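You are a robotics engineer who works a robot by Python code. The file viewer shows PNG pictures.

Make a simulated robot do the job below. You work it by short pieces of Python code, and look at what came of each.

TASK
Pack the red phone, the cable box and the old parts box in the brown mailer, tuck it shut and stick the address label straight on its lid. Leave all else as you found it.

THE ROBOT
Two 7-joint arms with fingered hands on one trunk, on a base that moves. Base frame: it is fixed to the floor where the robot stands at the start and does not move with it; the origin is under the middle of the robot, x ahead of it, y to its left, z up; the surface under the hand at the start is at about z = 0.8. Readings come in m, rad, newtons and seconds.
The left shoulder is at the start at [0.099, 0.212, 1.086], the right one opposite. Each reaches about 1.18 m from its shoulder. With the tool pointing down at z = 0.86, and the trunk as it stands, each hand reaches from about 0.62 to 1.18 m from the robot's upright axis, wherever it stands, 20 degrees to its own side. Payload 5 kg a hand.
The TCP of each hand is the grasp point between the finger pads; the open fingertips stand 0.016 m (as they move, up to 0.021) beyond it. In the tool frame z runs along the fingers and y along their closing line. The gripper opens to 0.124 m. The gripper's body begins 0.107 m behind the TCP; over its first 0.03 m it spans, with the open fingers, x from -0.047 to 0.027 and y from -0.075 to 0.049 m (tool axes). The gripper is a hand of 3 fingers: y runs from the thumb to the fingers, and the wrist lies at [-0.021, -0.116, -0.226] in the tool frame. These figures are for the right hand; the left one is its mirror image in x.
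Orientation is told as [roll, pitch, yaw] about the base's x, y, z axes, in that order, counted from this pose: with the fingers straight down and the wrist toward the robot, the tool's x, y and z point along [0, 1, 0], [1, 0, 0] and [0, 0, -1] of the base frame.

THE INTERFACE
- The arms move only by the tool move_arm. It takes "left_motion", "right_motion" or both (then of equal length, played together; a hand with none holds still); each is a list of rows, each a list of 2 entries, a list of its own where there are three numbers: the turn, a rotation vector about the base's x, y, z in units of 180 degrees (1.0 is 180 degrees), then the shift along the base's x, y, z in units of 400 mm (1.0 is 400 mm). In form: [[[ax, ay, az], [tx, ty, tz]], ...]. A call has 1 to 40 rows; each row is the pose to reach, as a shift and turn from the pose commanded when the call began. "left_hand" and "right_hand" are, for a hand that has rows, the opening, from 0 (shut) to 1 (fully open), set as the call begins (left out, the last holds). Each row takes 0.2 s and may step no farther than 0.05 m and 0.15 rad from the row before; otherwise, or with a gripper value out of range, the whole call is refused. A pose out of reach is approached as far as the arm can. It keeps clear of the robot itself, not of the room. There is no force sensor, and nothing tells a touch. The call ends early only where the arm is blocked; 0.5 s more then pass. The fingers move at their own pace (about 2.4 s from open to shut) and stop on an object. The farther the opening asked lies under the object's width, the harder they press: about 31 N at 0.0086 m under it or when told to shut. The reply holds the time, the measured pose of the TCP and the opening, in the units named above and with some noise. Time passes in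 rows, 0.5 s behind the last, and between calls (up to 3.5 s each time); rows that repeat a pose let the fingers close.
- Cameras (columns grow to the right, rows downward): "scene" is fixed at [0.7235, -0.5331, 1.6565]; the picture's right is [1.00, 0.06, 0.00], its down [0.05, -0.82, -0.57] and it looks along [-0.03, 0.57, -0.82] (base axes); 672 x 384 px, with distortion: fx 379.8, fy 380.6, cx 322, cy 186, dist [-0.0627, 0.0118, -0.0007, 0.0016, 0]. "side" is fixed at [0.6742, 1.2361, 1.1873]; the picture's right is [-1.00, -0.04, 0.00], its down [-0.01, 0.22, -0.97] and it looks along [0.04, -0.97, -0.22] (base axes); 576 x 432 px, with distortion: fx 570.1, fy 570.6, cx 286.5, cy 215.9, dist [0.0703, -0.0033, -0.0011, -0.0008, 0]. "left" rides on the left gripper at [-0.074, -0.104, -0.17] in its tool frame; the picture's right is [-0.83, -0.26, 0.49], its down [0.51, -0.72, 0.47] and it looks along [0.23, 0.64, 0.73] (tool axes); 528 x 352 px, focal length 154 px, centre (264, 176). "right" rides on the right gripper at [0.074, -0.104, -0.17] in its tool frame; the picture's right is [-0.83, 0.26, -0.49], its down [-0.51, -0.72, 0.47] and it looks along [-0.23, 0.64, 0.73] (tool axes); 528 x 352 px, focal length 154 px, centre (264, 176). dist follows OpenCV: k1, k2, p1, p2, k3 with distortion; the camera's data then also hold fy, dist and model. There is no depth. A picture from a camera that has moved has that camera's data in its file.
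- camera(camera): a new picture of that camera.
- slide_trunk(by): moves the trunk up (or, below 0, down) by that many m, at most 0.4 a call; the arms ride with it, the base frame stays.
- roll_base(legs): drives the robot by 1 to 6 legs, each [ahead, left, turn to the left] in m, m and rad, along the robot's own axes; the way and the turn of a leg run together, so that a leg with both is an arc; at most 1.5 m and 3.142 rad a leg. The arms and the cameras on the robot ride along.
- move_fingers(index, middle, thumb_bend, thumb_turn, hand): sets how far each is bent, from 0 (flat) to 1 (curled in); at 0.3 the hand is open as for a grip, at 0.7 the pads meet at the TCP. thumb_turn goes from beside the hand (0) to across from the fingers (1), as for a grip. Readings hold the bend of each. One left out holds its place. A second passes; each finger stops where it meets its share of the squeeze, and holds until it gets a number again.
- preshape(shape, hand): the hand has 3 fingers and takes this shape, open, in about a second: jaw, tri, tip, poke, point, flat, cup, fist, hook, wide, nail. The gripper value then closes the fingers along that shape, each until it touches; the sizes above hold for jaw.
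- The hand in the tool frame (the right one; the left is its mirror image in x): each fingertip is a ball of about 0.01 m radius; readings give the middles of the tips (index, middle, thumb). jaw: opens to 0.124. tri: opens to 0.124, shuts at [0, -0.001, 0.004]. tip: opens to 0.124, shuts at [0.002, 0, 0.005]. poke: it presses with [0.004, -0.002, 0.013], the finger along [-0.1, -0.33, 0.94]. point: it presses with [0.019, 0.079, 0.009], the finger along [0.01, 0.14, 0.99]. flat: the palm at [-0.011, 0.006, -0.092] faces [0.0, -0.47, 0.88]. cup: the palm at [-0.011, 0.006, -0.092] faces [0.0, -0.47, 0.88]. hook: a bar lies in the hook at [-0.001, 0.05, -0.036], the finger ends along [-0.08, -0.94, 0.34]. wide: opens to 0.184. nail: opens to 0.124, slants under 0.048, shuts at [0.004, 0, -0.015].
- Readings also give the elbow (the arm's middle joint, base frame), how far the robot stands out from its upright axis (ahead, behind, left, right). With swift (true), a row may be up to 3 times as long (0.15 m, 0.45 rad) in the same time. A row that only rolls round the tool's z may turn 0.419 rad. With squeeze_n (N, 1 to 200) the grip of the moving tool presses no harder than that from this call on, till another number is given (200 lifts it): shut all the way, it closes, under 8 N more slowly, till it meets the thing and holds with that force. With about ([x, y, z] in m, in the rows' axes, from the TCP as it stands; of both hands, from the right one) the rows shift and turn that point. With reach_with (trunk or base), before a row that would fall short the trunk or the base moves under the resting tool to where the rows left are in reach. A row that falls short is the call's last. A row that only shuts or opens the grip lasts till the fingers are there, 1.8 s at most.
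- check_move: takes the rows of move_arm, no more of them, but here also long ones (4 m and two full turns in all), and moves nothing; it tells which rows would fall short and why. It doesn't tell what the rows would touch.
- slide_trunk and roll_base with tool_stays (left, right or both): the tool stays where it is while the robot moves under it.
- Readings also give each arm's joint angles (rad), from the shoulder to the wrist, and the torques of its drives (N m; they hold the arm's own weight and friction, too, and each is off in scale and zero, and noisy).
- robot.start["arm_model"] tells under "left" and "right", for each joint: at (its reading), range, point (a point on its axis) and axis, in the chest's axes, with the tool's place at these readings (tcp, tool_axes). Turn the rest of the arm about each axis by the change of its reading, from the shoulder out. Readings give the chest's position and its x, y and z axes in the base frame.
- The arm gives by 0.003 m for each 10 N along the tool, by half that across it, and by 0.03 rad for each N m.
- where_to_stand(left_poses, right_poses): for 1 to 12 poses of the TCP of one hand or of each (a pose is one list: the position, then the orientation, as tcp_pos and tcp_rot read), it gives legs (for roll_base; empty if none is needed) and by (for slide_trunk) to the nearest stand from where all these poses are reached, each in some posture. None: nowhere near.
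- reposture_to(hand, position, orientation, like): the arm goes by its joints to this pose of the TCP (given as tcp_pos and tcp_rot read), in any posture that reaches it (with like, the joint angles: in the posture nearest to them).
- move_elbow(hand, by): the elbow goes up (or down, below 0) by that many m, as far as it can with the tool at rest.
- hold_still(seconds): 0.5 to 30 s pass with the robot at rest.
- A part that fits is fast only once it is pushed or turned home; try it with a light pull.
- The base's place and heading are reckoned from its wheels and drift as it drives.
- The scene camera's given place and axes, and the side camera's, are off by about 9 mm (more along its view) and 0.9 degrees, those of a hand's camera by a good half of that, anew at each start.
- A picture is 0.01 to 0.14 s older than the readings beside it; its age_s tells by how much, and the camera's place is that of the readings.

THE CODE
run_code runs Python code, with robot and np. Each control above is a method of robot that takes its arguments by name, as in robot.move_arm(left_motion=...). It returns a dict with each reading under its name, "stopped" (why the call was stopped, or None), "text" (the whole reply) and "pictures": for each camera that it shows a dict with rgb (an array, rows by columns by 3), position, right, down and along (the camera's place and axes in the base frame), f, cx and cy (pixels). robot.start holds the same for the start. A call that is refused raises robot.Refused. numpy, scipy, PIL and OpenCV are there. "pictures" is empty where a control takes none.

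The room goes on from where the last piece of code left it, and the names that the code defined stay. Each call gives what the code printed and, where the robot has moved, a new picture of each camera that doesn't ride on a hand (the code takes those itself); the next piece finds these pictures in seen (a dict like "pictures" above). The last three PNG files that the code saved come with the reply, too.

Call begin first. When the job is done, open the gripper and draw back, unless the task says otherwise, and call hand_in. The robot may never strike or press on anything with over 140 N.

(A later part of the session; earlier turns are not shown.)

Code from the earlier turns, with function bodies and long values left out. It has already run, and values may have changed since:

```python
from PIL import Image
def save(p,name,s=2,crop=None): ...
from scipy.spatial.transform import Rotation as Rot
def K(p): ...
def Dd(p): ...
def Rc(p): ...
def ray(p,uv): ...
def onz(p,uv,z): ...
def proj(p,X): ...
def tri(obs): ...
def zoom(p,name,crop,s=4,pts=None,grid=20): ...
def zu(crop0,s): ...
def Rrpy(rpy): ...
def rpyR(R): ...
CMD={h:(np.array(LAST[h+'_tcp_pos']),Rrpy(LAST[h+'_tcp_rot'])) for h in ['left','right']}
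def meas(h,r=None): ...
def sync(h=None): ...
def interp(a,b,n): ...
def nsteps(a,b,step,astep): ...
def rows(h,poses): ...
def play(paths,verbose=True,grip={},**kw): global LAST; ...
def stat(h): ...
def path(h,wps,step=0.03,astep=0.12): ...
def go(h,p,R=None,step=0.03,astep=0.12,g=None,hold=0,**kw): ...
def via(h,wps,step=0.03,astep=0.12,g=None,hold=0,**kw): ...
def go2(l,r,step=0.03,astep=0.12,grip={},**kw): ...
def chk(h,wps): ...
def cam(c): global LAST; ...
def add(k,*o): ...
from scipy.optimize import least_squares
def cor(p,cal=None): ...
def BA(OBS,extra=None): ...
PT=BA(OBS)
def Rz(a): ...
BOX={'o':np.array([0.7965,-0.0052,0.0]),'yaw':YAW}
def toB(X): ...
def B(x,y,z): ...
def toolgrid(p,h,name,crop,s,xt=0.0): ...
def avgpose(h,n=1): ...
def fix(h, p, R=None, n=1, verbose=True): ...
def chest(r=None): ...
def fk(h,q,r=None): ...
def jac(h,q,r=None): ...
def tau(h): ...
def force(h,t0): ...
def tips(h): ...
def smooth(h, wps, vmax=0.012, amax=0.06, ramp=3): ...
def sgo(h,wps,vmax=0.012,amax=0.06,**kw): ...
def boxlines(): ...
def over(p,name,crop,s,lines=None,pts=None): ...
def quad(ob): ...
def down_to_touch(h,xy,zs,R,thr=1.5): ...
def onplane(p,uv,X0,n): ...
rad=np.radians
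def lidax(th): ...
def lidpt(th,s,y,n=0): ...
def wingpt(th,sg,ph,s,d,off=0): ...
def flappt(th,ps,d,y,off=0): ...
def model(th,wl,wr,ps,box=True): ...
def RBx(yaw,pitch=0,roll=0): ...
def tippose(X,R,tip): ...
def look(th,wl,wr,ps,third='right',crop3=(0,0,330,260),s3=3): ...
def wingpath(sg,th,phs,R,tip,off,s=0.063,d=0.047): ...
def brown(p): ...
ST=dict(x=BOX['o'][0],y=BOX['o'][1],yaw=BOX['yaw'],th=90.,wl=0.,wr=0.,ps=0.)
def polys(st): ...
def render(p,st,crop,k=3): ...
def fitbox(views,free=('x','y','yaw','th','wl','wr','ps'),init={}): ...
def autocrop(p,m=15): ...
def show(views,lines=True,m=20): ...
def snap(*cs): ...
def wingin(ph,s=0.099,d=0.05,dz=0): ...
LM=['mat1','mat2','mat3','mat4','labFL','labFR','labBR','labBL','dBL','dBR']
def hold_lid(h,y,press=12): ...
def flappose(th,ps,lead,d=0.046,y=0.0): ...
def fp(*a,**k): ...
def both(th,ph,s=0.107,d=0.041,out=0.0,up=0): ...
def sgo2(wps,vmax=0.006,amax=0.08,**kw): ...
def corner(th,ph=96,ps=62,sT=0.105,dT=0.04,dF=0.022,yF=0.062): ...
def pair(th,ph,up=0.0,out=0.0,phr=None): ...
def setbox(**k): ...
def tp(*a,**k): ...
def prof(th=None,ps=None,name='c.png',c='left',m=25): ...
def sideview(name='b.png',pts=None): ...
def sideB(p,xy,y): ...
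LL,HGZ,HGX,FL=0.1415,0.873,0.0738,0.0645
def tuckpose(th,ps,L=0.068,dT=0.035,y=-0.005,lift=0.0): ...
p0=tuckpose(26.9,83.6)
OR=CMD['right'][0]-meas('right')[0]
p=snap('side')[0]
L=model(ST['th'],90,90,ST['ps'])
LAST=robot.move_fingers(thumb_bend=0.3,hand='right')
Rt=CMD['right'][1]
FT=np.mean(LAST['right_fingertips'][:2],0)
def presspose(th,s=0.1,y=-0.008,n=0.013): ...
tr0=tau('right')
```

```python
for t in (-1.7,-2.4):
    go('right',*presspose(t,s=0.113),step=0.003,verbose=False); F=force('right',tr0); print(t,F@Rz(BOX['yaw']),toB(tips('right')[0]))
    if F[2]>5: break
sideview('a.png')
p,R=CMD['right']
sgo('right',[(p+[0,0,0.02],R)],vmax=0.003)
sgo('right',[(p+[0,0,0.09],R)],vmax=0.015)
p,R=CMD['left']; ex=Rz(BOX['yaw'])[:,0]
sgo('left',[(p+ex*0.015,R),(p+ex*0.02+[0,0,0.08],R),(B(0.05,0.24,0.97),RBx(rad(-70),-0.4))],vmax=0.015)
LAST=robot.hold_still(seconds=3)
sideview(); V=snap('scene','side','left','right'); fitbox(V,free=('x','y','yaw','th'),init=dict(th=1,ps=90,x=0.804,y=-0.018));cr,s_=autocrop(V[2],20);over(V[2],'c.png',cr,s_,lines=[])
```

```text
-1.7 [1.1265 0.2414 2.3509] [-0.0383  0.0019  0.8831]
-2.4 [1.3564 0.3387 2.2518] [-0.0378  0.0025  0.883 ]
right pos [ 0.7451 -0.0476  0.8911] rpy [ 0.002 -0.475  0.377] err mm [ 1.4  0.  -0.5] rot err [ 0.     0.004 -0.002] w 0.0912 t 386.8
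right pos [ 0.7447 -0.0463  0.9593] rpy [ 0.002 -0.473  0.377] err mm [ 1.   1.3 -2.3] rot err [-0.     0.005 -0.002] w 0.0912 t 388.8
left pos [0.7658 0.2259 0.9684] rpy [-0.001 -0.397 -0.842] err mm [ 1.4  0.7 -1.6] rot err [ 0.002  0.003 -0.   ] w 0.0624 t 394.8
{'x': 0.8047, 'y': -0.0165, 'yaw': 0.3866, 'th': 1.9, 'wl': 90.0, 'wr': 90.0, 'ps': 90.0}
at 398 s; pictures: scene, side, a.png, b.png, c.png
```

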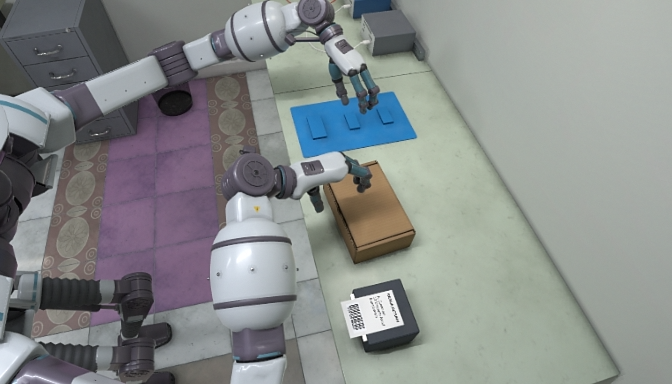

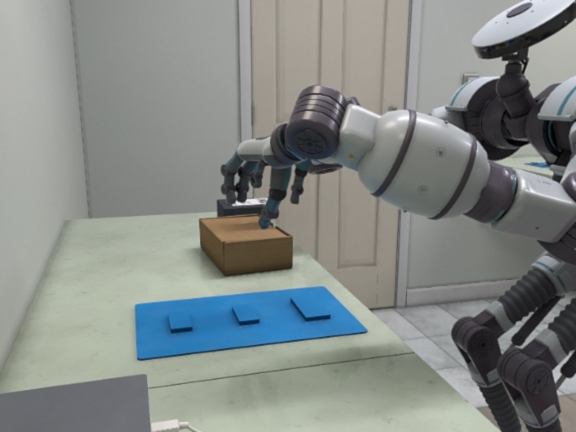

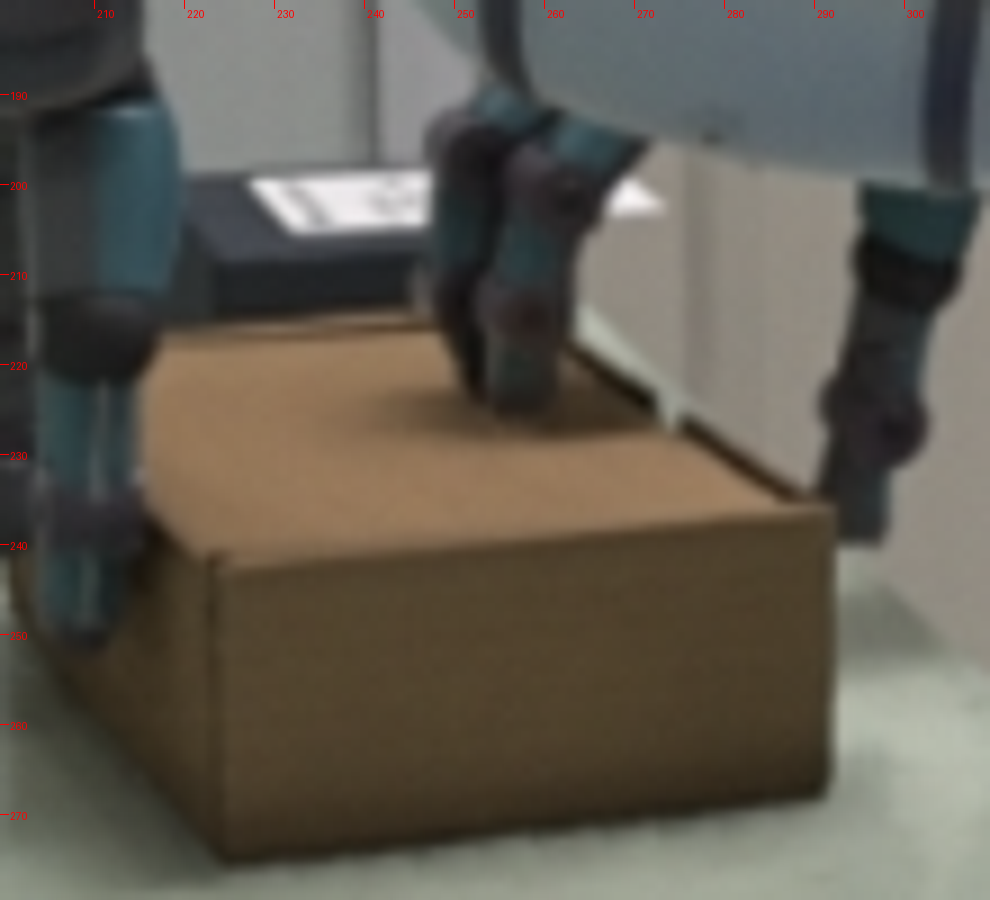

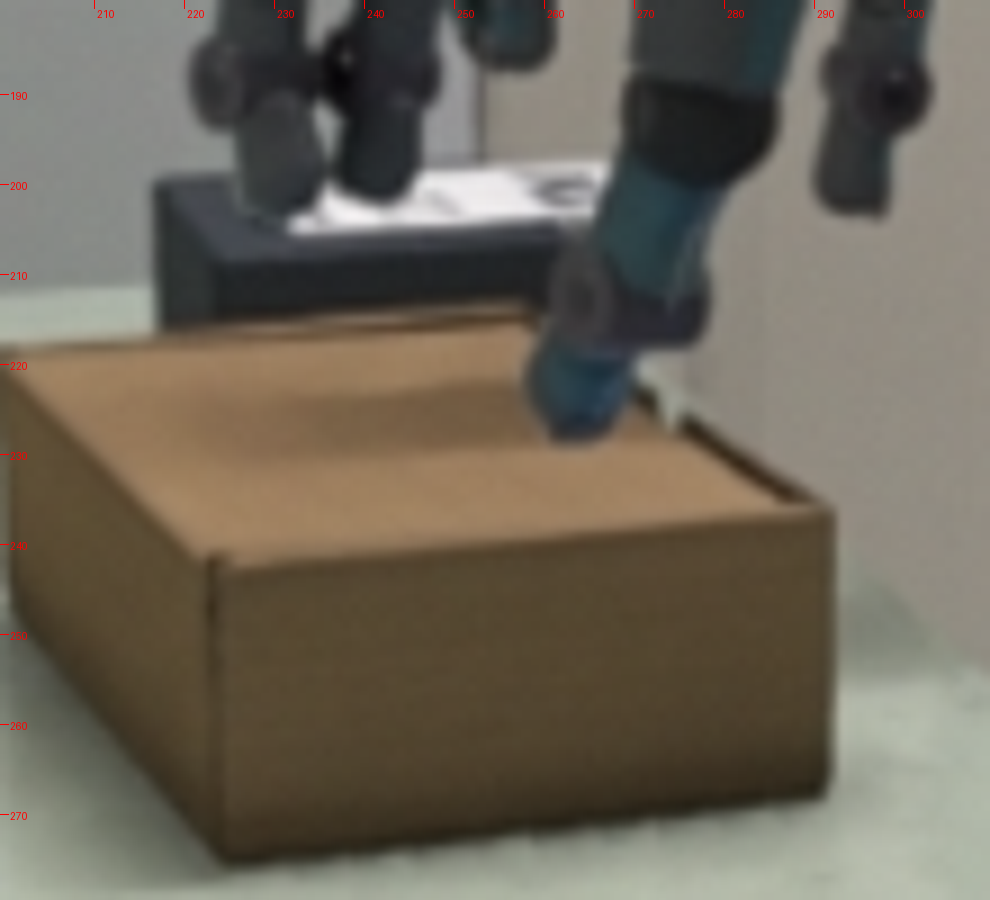

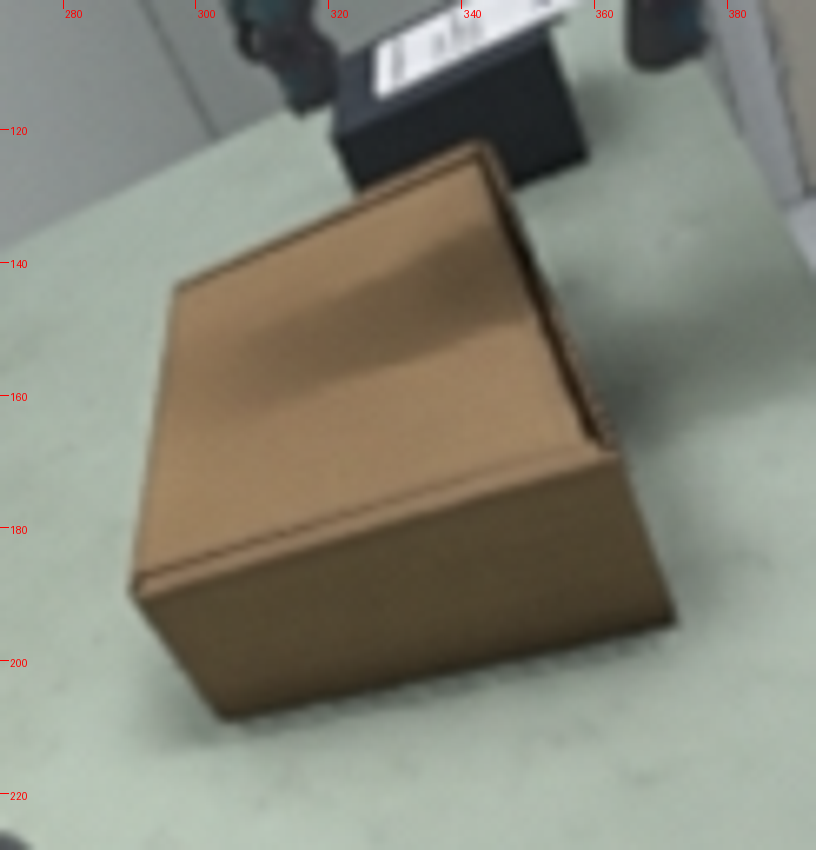

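```python
LF=(PT['labFL']+PT['labFR'])/2; LB=(PT['labBL']+PT['labBR'])/2; yl=np.arctan2(*(LB-LF)[1::-1]); el=Rz(yl)[:,0]; eyl=Rz(yl)[:,1]
print(LF,LB,yl,np.linalg.norm(LB-LF))
Rl=Rrpy([0,-rad(78),yl])
pre=LF-el*0.045+[0,0,0.012]
wp=[(B(-0.10,-0.15,1.0),RBx(0,-0.6)),(pre+[0,0,0.08]-el*0.01,Rrpy([0,-rad(60),yl])),(pre,Rl),(LF+el*0.008,Rl)]
r=chk('right',wp)
```

```text
[ 0.7578 -0.3096  0.8736] [ 0.8682 -0.2755  0.873 ] 0.29974894415796455 0.11549082842563295
right hand would fall short: row 2 (row 2: joint 4 at its end (1 is at the shoulder); short by 0.033 m and 0.105 rad; another posture of the arm reaches the last pose; with reach_with the robot looks for a place from which the rows are in reach)
right fingertips at the last pose, as now bent (base frame): [[0.775, -0.295, 0.904], [0.782, -0.318, 0.904], [0.756, -0.317, 0.803]]
at 398 s; pictures: scene, side
```

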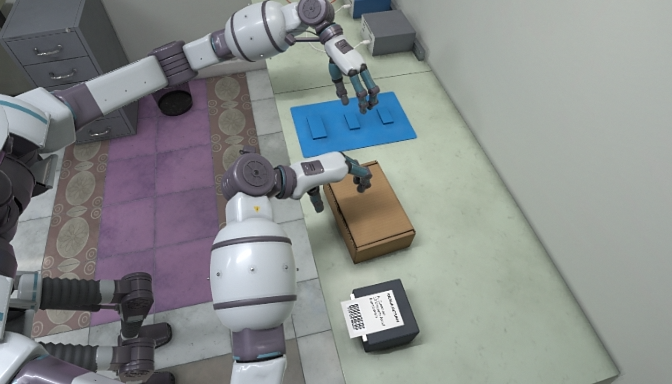

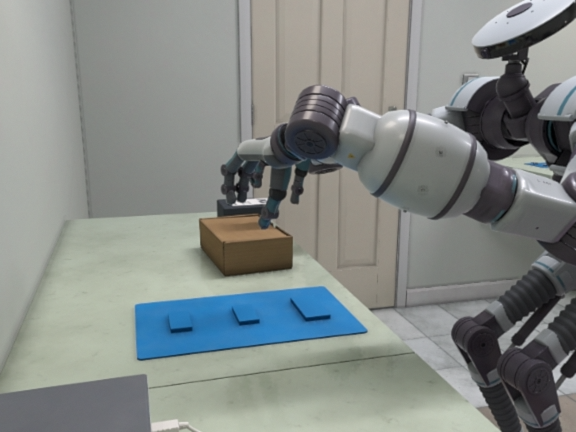

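```python
sgo('right',[(B(-0.04,-0.08,1.0),RBx(0,-0.5))],vmax=0.02,grip={'right':0.045/0.124})
LAST=robot.roll_base(legs=[[-0.10,0,0]]); print(LAST['stopped'],LAST['robot x, y, heading']); sync()
wp=[(pre+[0,0,0.10]-el*0.02,Rrpy([0,-rad(55),yl])),(pre,Rl)]
r=chk('right',wp+[(LF+el*0.008,Rl),(LF+[0,0,0.08],Rl)])
if 'every row' in r['text']:
    sgo('right',wp,vmax=0.02,amax=0.07); print(LAST['right_elbow'],LAST['right_joint angles'],LAST['right_fingertips'])
    B8=snap('right')[0]; zoom(B8,'c.png',(170,90,400,290),4.5,pts=[PT[k] for k in LM])
    SD=snap('side')[0]; zoom(SD,'b.png',(200,150,380,270),5.5,pts=[PT[k] for k in LM]+list(tips('right')))
    SC=snap('scene')[0]; zoom(SC,'a.png',(270,260,440,370),5.5,pts=[PT[k] for k in LM]+list(tips('right')))
```

```text
right pos [ 0.7987 -0.1061  1.0005] rpy [ 0.004 -0.492  0.386] err mm [ 0.9 -0.4  0.5] rot err [0.    0.009 0.001] w 0.0436 t 400.5
None [-0.1055, -0.3272, 0.327]
every row is in reach
right fingertips at the last pose, as now bent (base frame): [[0.765, -0.298, 0.985], [0.772, -0.321, 0.985], [0.753, -0.311, 0.922]]
right pos [ 0.7129 -0.324   0.8862] rpy [ 0.    -1.363  0.297] err mm [-1.9 -1.1  0.6] rot err [ 0.    -0.002 -0.003] w 0.0436 t 406.5
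[0.3426, -0.8268, 0.895] [1.267, 1.079, -1.124, 2.117, -1.115, -1.133, 1.955] [[0.0086, 0.0321, 0.0044], [-0.0143, 0.0318, 0.0053], [-0.0003, -0.0335, 0.0023]]
at 407 s; pictures: scene, side, c.png, b.png, a.png
```

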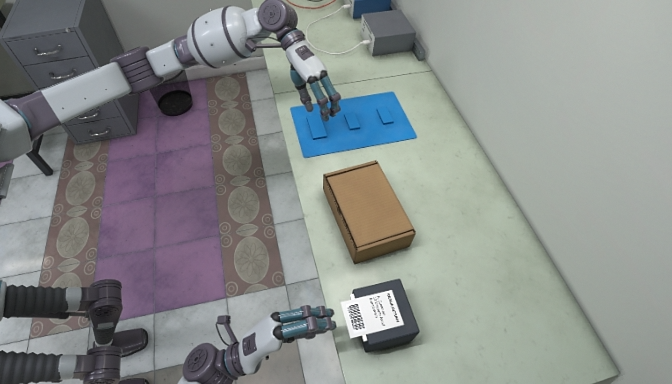

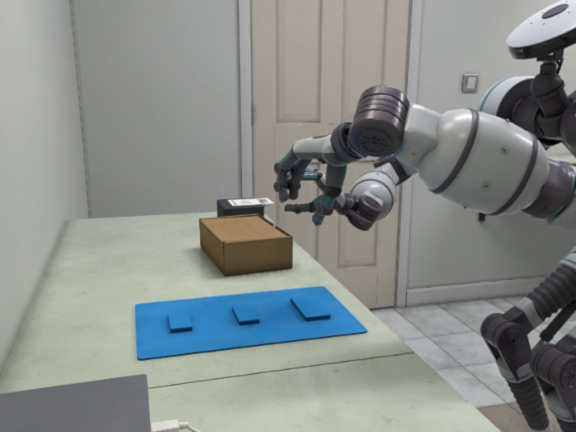

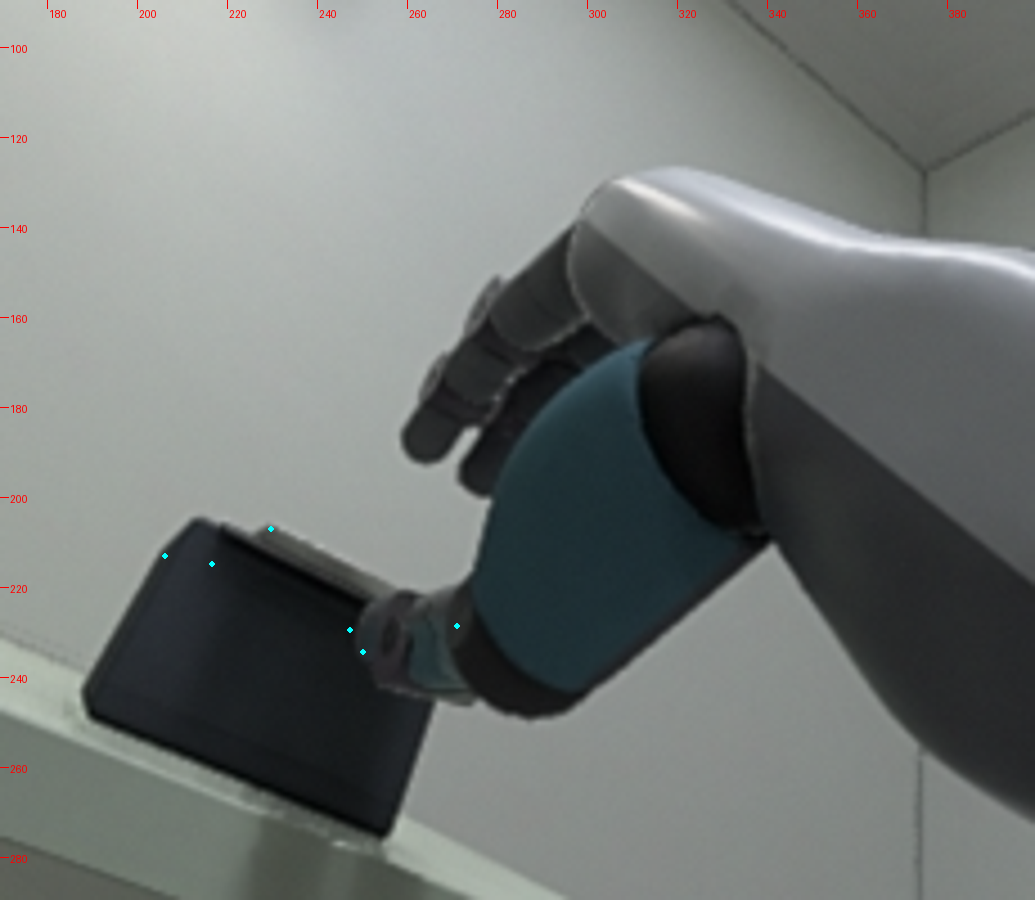

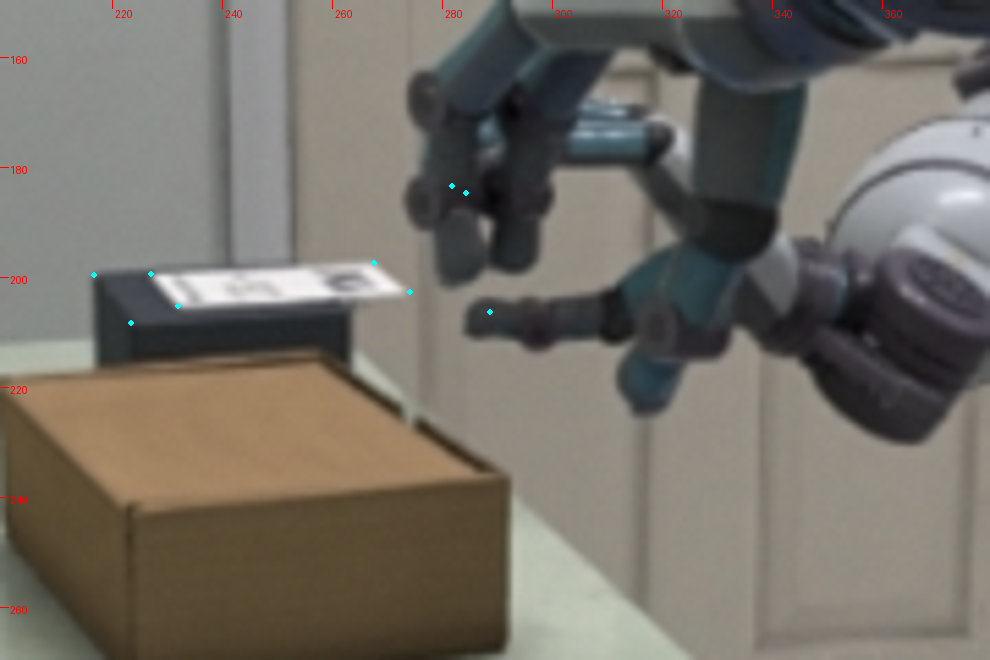

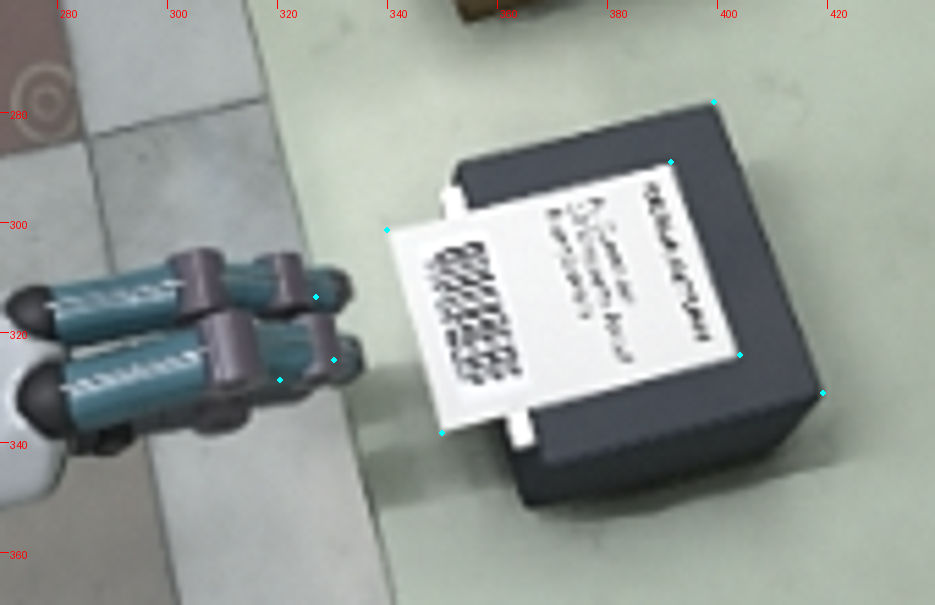

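```python
sgo('left',[(B(0.0,0.22,1.10),RBx(rad(-60),-0.3))],vmax=0.025)
G=LF+el*0.008+[0,0,0.001]
go('right',pre,Rl,g=0.03/0.124)
sgo('right',[(G-el*0.02,Rl)],vmax=0.008); e=(G-el*0.02)-meas('right')[0]; print(e); ORL=e.copy()
sgo('right',[(G+ORL,Rl)],vmax=0.005); print((tips('right')-LF)@Rz(yl))
def labview():
    B8=snap('right')[0]; zoom(B8,'c.png',(190,130,340,290),6)
    SD=snap('side')[0]; zoom(SD,'b.png',(205,150,335,240),7.5,pts=list(tips('right')))
    SC=snap('scene')[0]; zoom(SC,'a.png',(290,260,440,370),6,pts=list(tips('right')))
labview()
```

```text
left pos [0.7213 0.1875 1.0992] rpy [ 0.002 -0.301 -0.665] err mm [-0.4  0.3 -0.8] rot err [ 0.001 -0.002 -0.004] w 0.0624 t 409.0
right pos [ 0.7128 -0.3242  0.8862] rpy [-0.002 -1.363  0.297] err mm [-2.  -1.3  0.6] rot err [ 0.    -0.002 -0.005] w 0.0313 t 410.4
right pos [ 0.7432 -0.3132  0.8758] rpy [-0.002 -1.363  0.297] err mm [-3.2 -0.1  1.2] rot err [ 0.    -0.002 -0.005] w 0.0307 t 412.3
[ 0.0032  0.0001 -0.0012]
right pos [ 0.7672 -0.308   0.8743] rpy [-0.003 -1.362  0.3  ] err mm [-1.4 -0.9  0.9] rot err [-0.    -0.001 -0.003] w 0.0303 t 414.1
[[ 0.019   0.008   0.0235]
 [ 0.0187 -0.0171  0.0243]
 [ 0.0065 -0.0012 -0.0258]]
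at 414 s; pictures: scene, side, c.png, b.png, a.png
```

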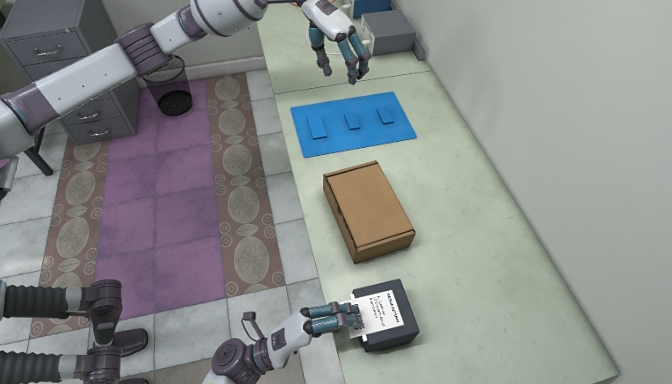

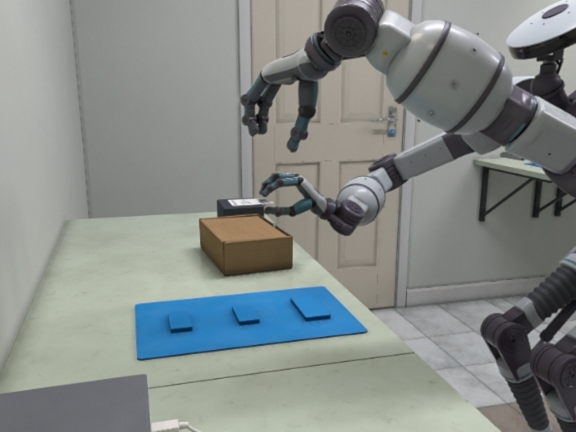

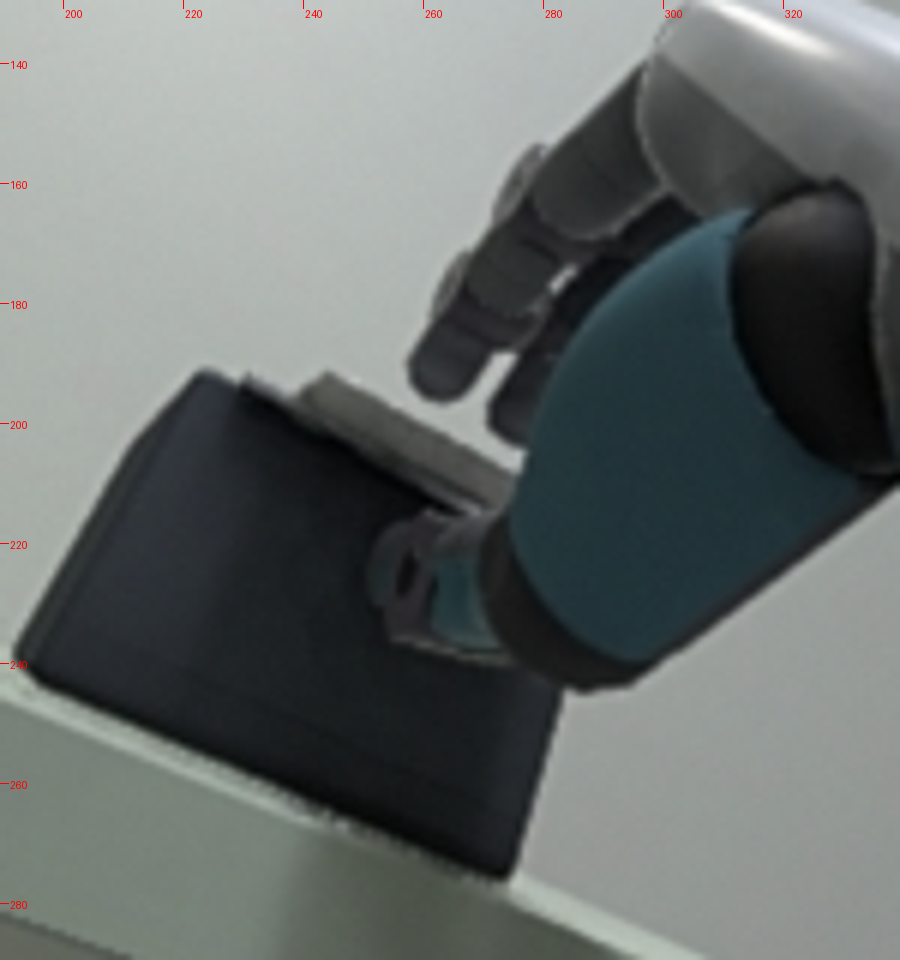

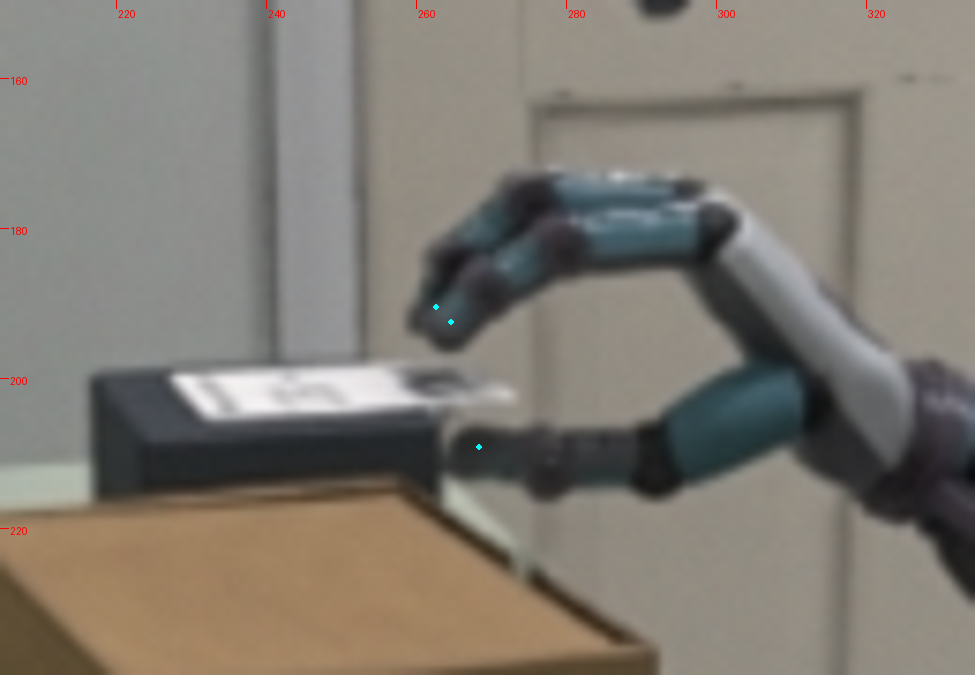

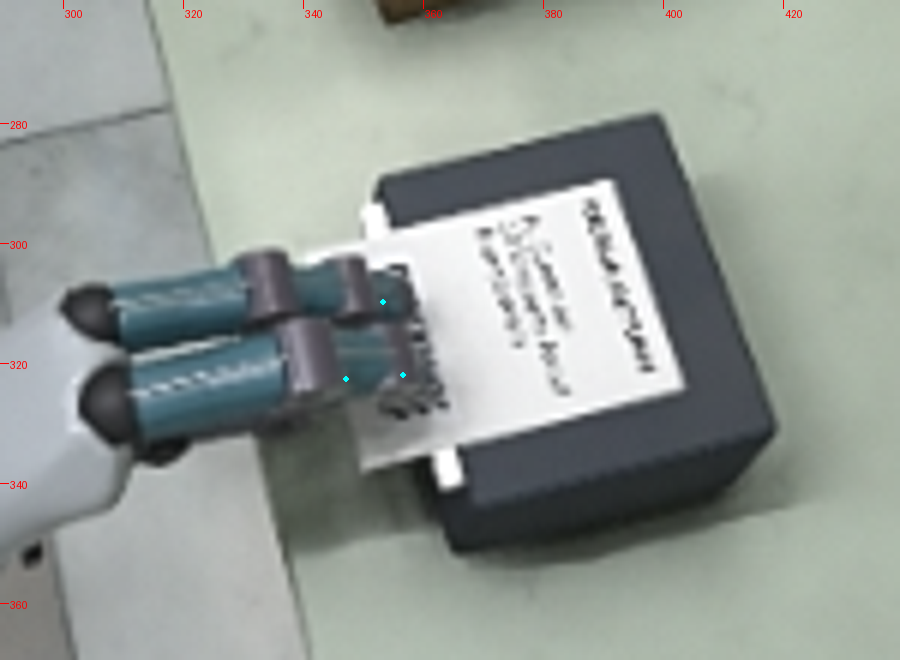

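```python
tr0=tau('right')
go('right',CMD['right'][0],g=0.0,squeeze_n=12,hold=3); print((tips('right')-LF)@Rz(yl),force('right',tr0)@Rz(yl))
SD=snap('side')[0]; zoom(SD,'d.png',(205,150,335,240),7.5)
sgo('right',[(CMD['right'][0]+[0,0,0.012]+el*0.0005,Rl)],vmax=0.003); print((tips('right')-LF)@Rz(yl),force('right',tr0)@Rz(yl))
labview()
im=Image.new('RGB',(975,900)); im.paste(Image.open('d.png').crop((0,150,975,600)),(0,0)); im.paste(Image.open('b.png').crop((0,100,975,550)),(0,450)); im.save('b.png')
```

```text
right pos [ 0.7672 -0.3097  0.8753] rpy [-0.001 -1.363  0.3  ] err mm [-1.4 -2.6  1.9] rot err [ 0.    -0.002 -0.001] w 0.0 t 416.3
[[ 0.016   0.0045  0.009 ]
 [ 0.0151 -0.0187  0.0089]
 [ 0.0093 -0.0033 -0.0063]] [2.5332 0.3793 3.1186]
right pos [ 0.7677 -0.3091  0.887 ] rpy [-0.001 -1.362  0.3  ] err mm [-1.4 -2.1  1.6] rot err [-0.    -0.001 -0.001] w 0.0 t 418.0
[[ 0.0166  0.0049  0.0207]
 [ 0.0159 -0.0171  0.0205]
 [ 0.0108 -0.0027  0.0036]] [-0.2303 -0.199   0.4776]
at 418 s; pictures: scene, side, c.png, a.png, b.png
```

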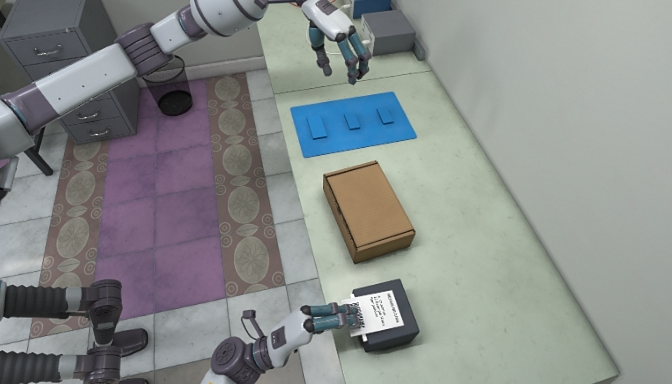

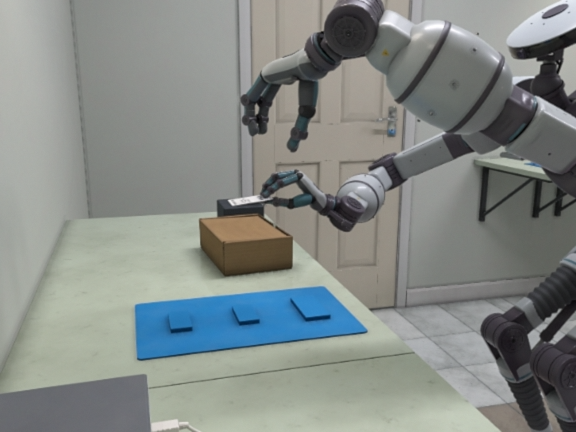

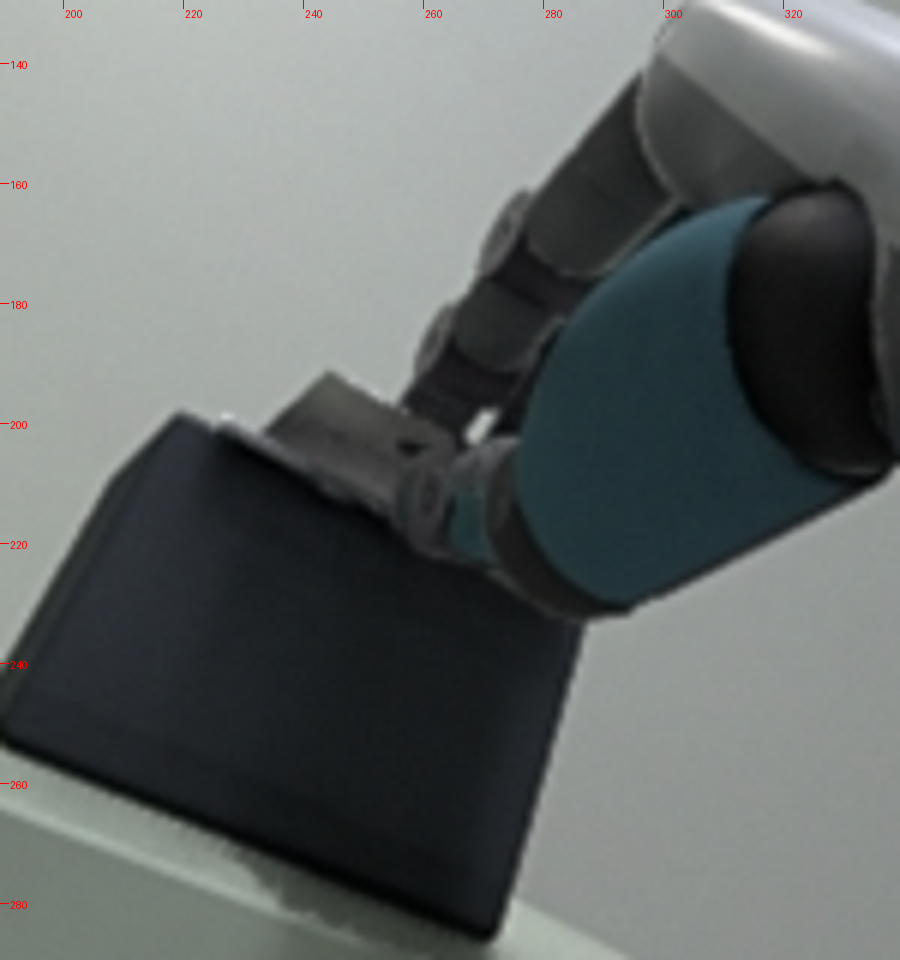

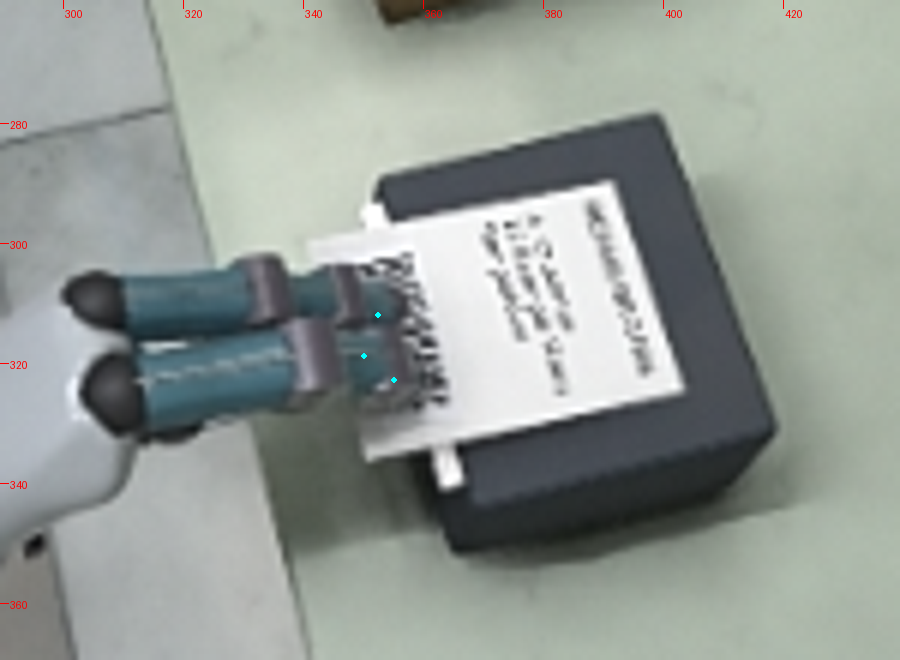

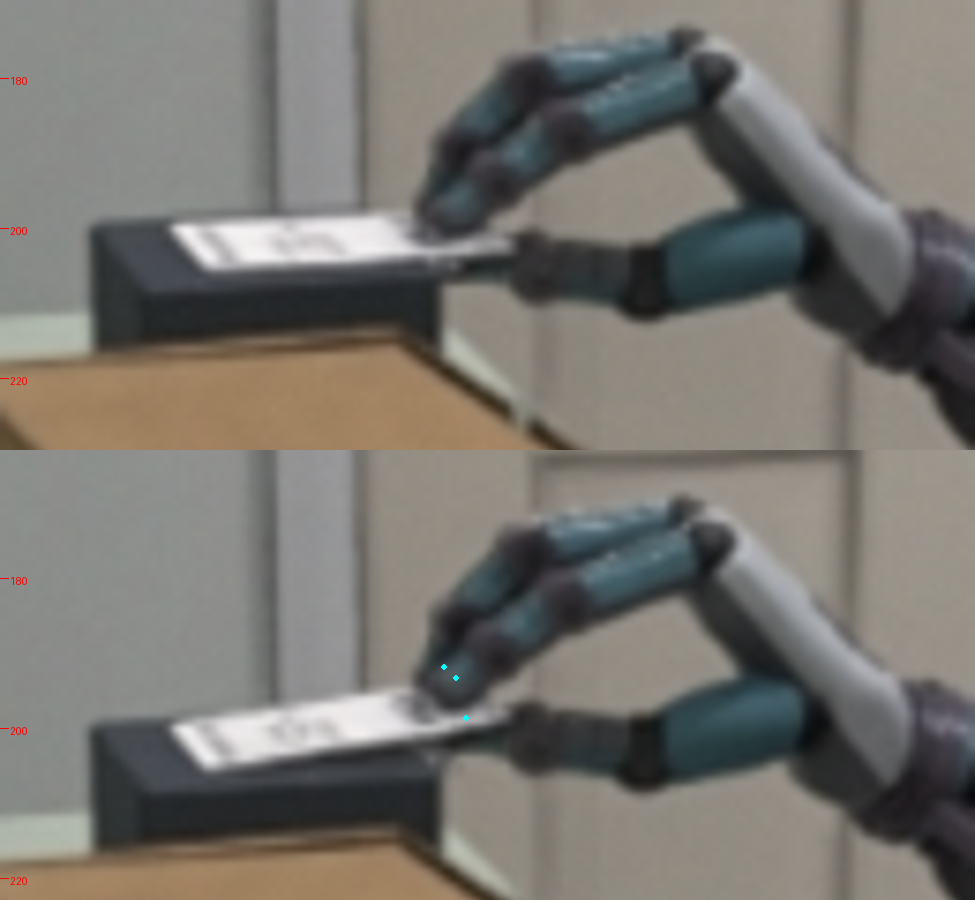

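```python
sgo('right',[(CMD['right'][0]+[0,0,0.02]+el*0.002,Rl)],vmax=0.004); print(force('right',tr0)@Rz(yl))
SD=snap('side')[0]; zoom(SD,'d.png',(205,130,335,220),7.5)
sgo('right',[(CMD['right'][0]+[0,0,0.04],Rl)],vmax=0.005); print((tips('right')-LF)@Rz(yl),force('right',tr0)@Rz(yl))
labview()
SD=snap('side')[0]; zoom(SD,'e.png',(205,130,335,220),7.5)
im=Image.new('RGB',(975,1000)); im.paste(Image.open('d.png').crop((0,150,975,650)),(0,0)); im.paste(Image.open('e.png').crop((0,100,975,600)),(0,500)); im.save('b.png')
```

```text
right pos [ 0.7705 -0.3079  0.9067] rpy [ 0.001 -1.361  0.295] err mm [-0.5 -1.5  1.3] rot err [ 0.     0.    -0.004] w 0.0 t 420.0
[-0.9962 -0.441   0.1821]
right pos [ 0.7683 -0.3076  0.9469] rpy [-0.001 -1.362  0.301] err mm [-2.7 -1.2  1.5] rot err [-0.    -0.001  0.   ] w 0.0 t 422.7
[[ 0.0162  0.0073  0.079 ]
 [ 0.0163 -0.0164  0.081 ]
 [ 0.0118 -0.0014  0.0635]] [-2.8395 -0.5264  0.0136]
at 423 s; pictures: scene, side, a.png, e.png, b.png
```

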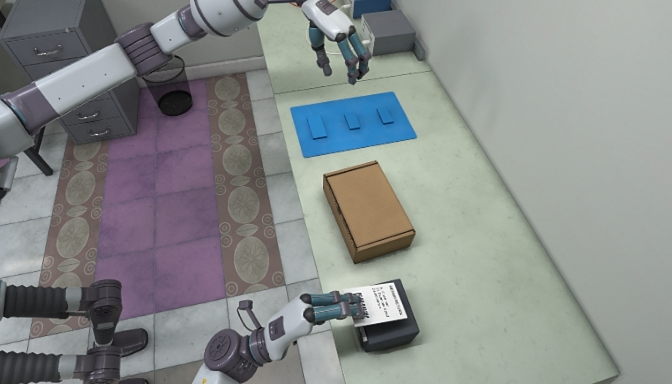

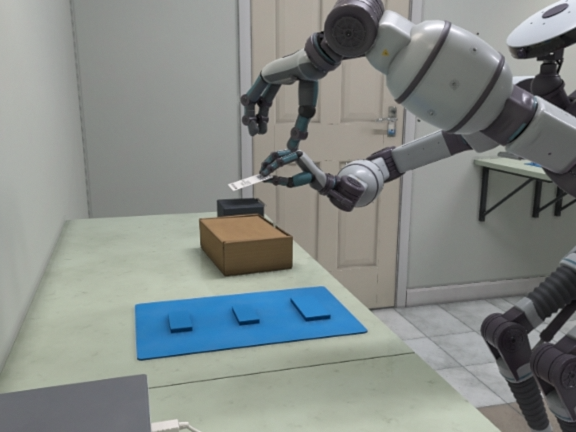

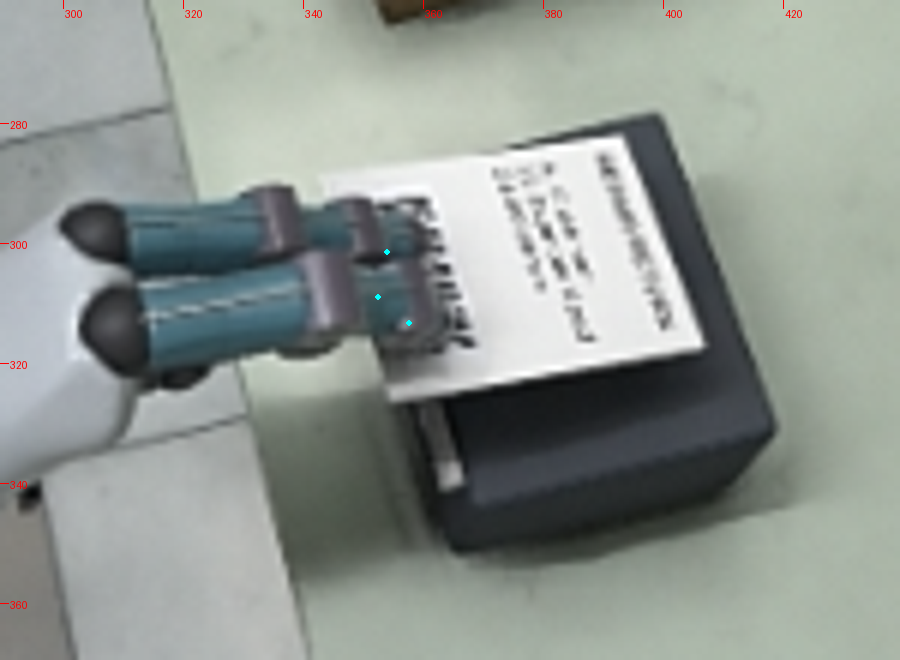

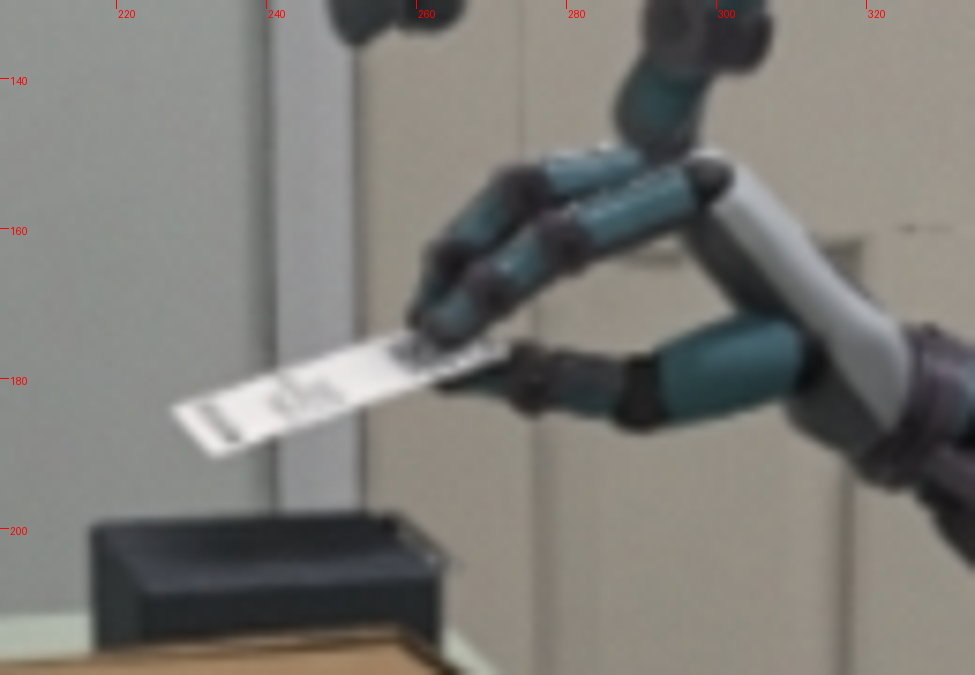

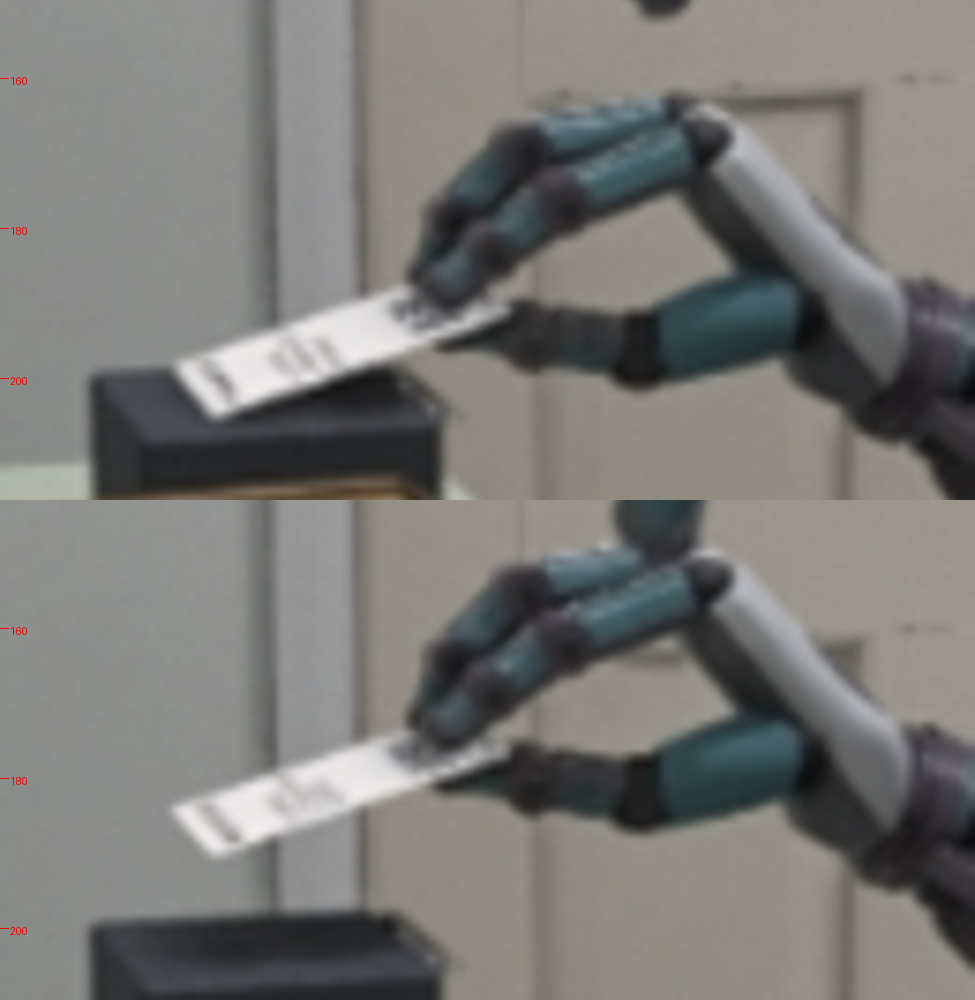

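```python
SC=snap('scene')[0]; f1=zu((290,260),6); f2=zu((205,130),7.5)
LW,LLn=0.0773,0.1155
LC=np.array([[0,LW/2,0],[LLn,LW/2,0],[LLn,-LW/2,0],[0,-LW/2,0]])  # FL,BL,BR,FR
def fitlabel(obs,x0):
    def res(v):
        X=LC@Rot.from_euler('xyz',v[3:]).as_matrix().T+v[:3]
        return np.concatenate([proj(p,X[i])[0]-uv for p,i,uv in obs])
    s_=least_squares(res,x0); print('label',s_.x[:3],np.degrees(s_.x[3:]),'res',np.round(s_.fun,1)); return s_.x[:3],Rot.from_euler('xyz',s_.x[3:]).as_matrix()
lp,lR=fitlabel([(SC,0,f1(318,174)),(SC,1,f1(623,134)),(SC,2,f1(706,349)),(SC,3,f1(390,402)),(SD,2,f2(171,406)),(SD,1,f2(216,458)),(SD,0,f2(512,352))],np.r_[LF+[0,0,0.075],0,0.3,yl])
p,R=meas('right'); LIH=(R.T@(lp-p),R.T@lR); print(LIH)
def labelpose(xfar,y,zfar,tilt,dyaw=0):
    Rlab=Rz(BOX['yaw']+dyaw)@Rot.from_euler('y',rad(tilt)).as_matrix(); o=B(xfar,y,zfar)-Rlab@np.array([LLn,0,0])
    R=Rlab@LIH[1].T; return o-R@LIH[0],R
V=snap('scene','side');fitbox(V,free=('x','y','yaw'),init=dict(th=-1.5,ps=90))
wp=[labelpose(0.0,-0.12,0.93,17),labelpose(0.06,0,0.90,17)]
r=chk('right',wp+[labelpose(0.06,0,0.873,17)])
if 'every row' in r['text']:
    sgo('right',wp,vmax=0.012,amax=0.04); print(toB(tips('right')),LAST['right_joint angles'])
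    SC,SD=snap('scene','side'); p,R=meas('right'); X=(LC@LIH[1].T+LIH[0])@R.T+p
    over(SC,'a.png',(300,145,430,275),7,pts=X); over(SD,'b.png',(190,170,330,285),7,pts=X)
```

```text
label [ 0.7606 -0.3075  0.9486] [-3.6518 17.1282 17.0268] res [-0.1 -0.1 -0.2  0.2  0.2 -0.1 -0.1  0.1 -0.2  0.2 -0.7  0.   0.5 -0.2]
(array([ 0.0024,  0.0002, -0.0075]), array([[-0.0027,  0.998 ,  0.0627],
       [-0.09  , -0.0626,  0.994 ],
       [ 0.9959, -0.003 ,  0.09  ]]))
{'x': 0.8058, 'y': -0.0167, 'yaw': 0.3892, 'th': -1.5, 'wl': 90.0, 'wr': 90.0, 'ps': 90.0}
every row is in reach
right fingertips at the last pose, as now bent (base frame): [[0.768, -0.025, 0.912], [0.777, -0.048, 0.913], [0.766, -0.035, 0.896]]
right pos [ 0.7645 -0.0362  0.9341] rpy [ 0.282 -1.359  0.093] err mm [-2.2 -0.9  2.2] rot err [-0.001 -0.004 -0.005] w 0.0 t 428.4
[[-0.0402  0.0057  0.9402]
 [-0.0402 -0.0181  0.9409]
 [-0.0443 -0.002   0.9243]] [1.522, 0.496, -1.171, 1.754, -1.002, -1.077, 1.728]
at 428 s; pictures: scene, side, a.png, b.png
```

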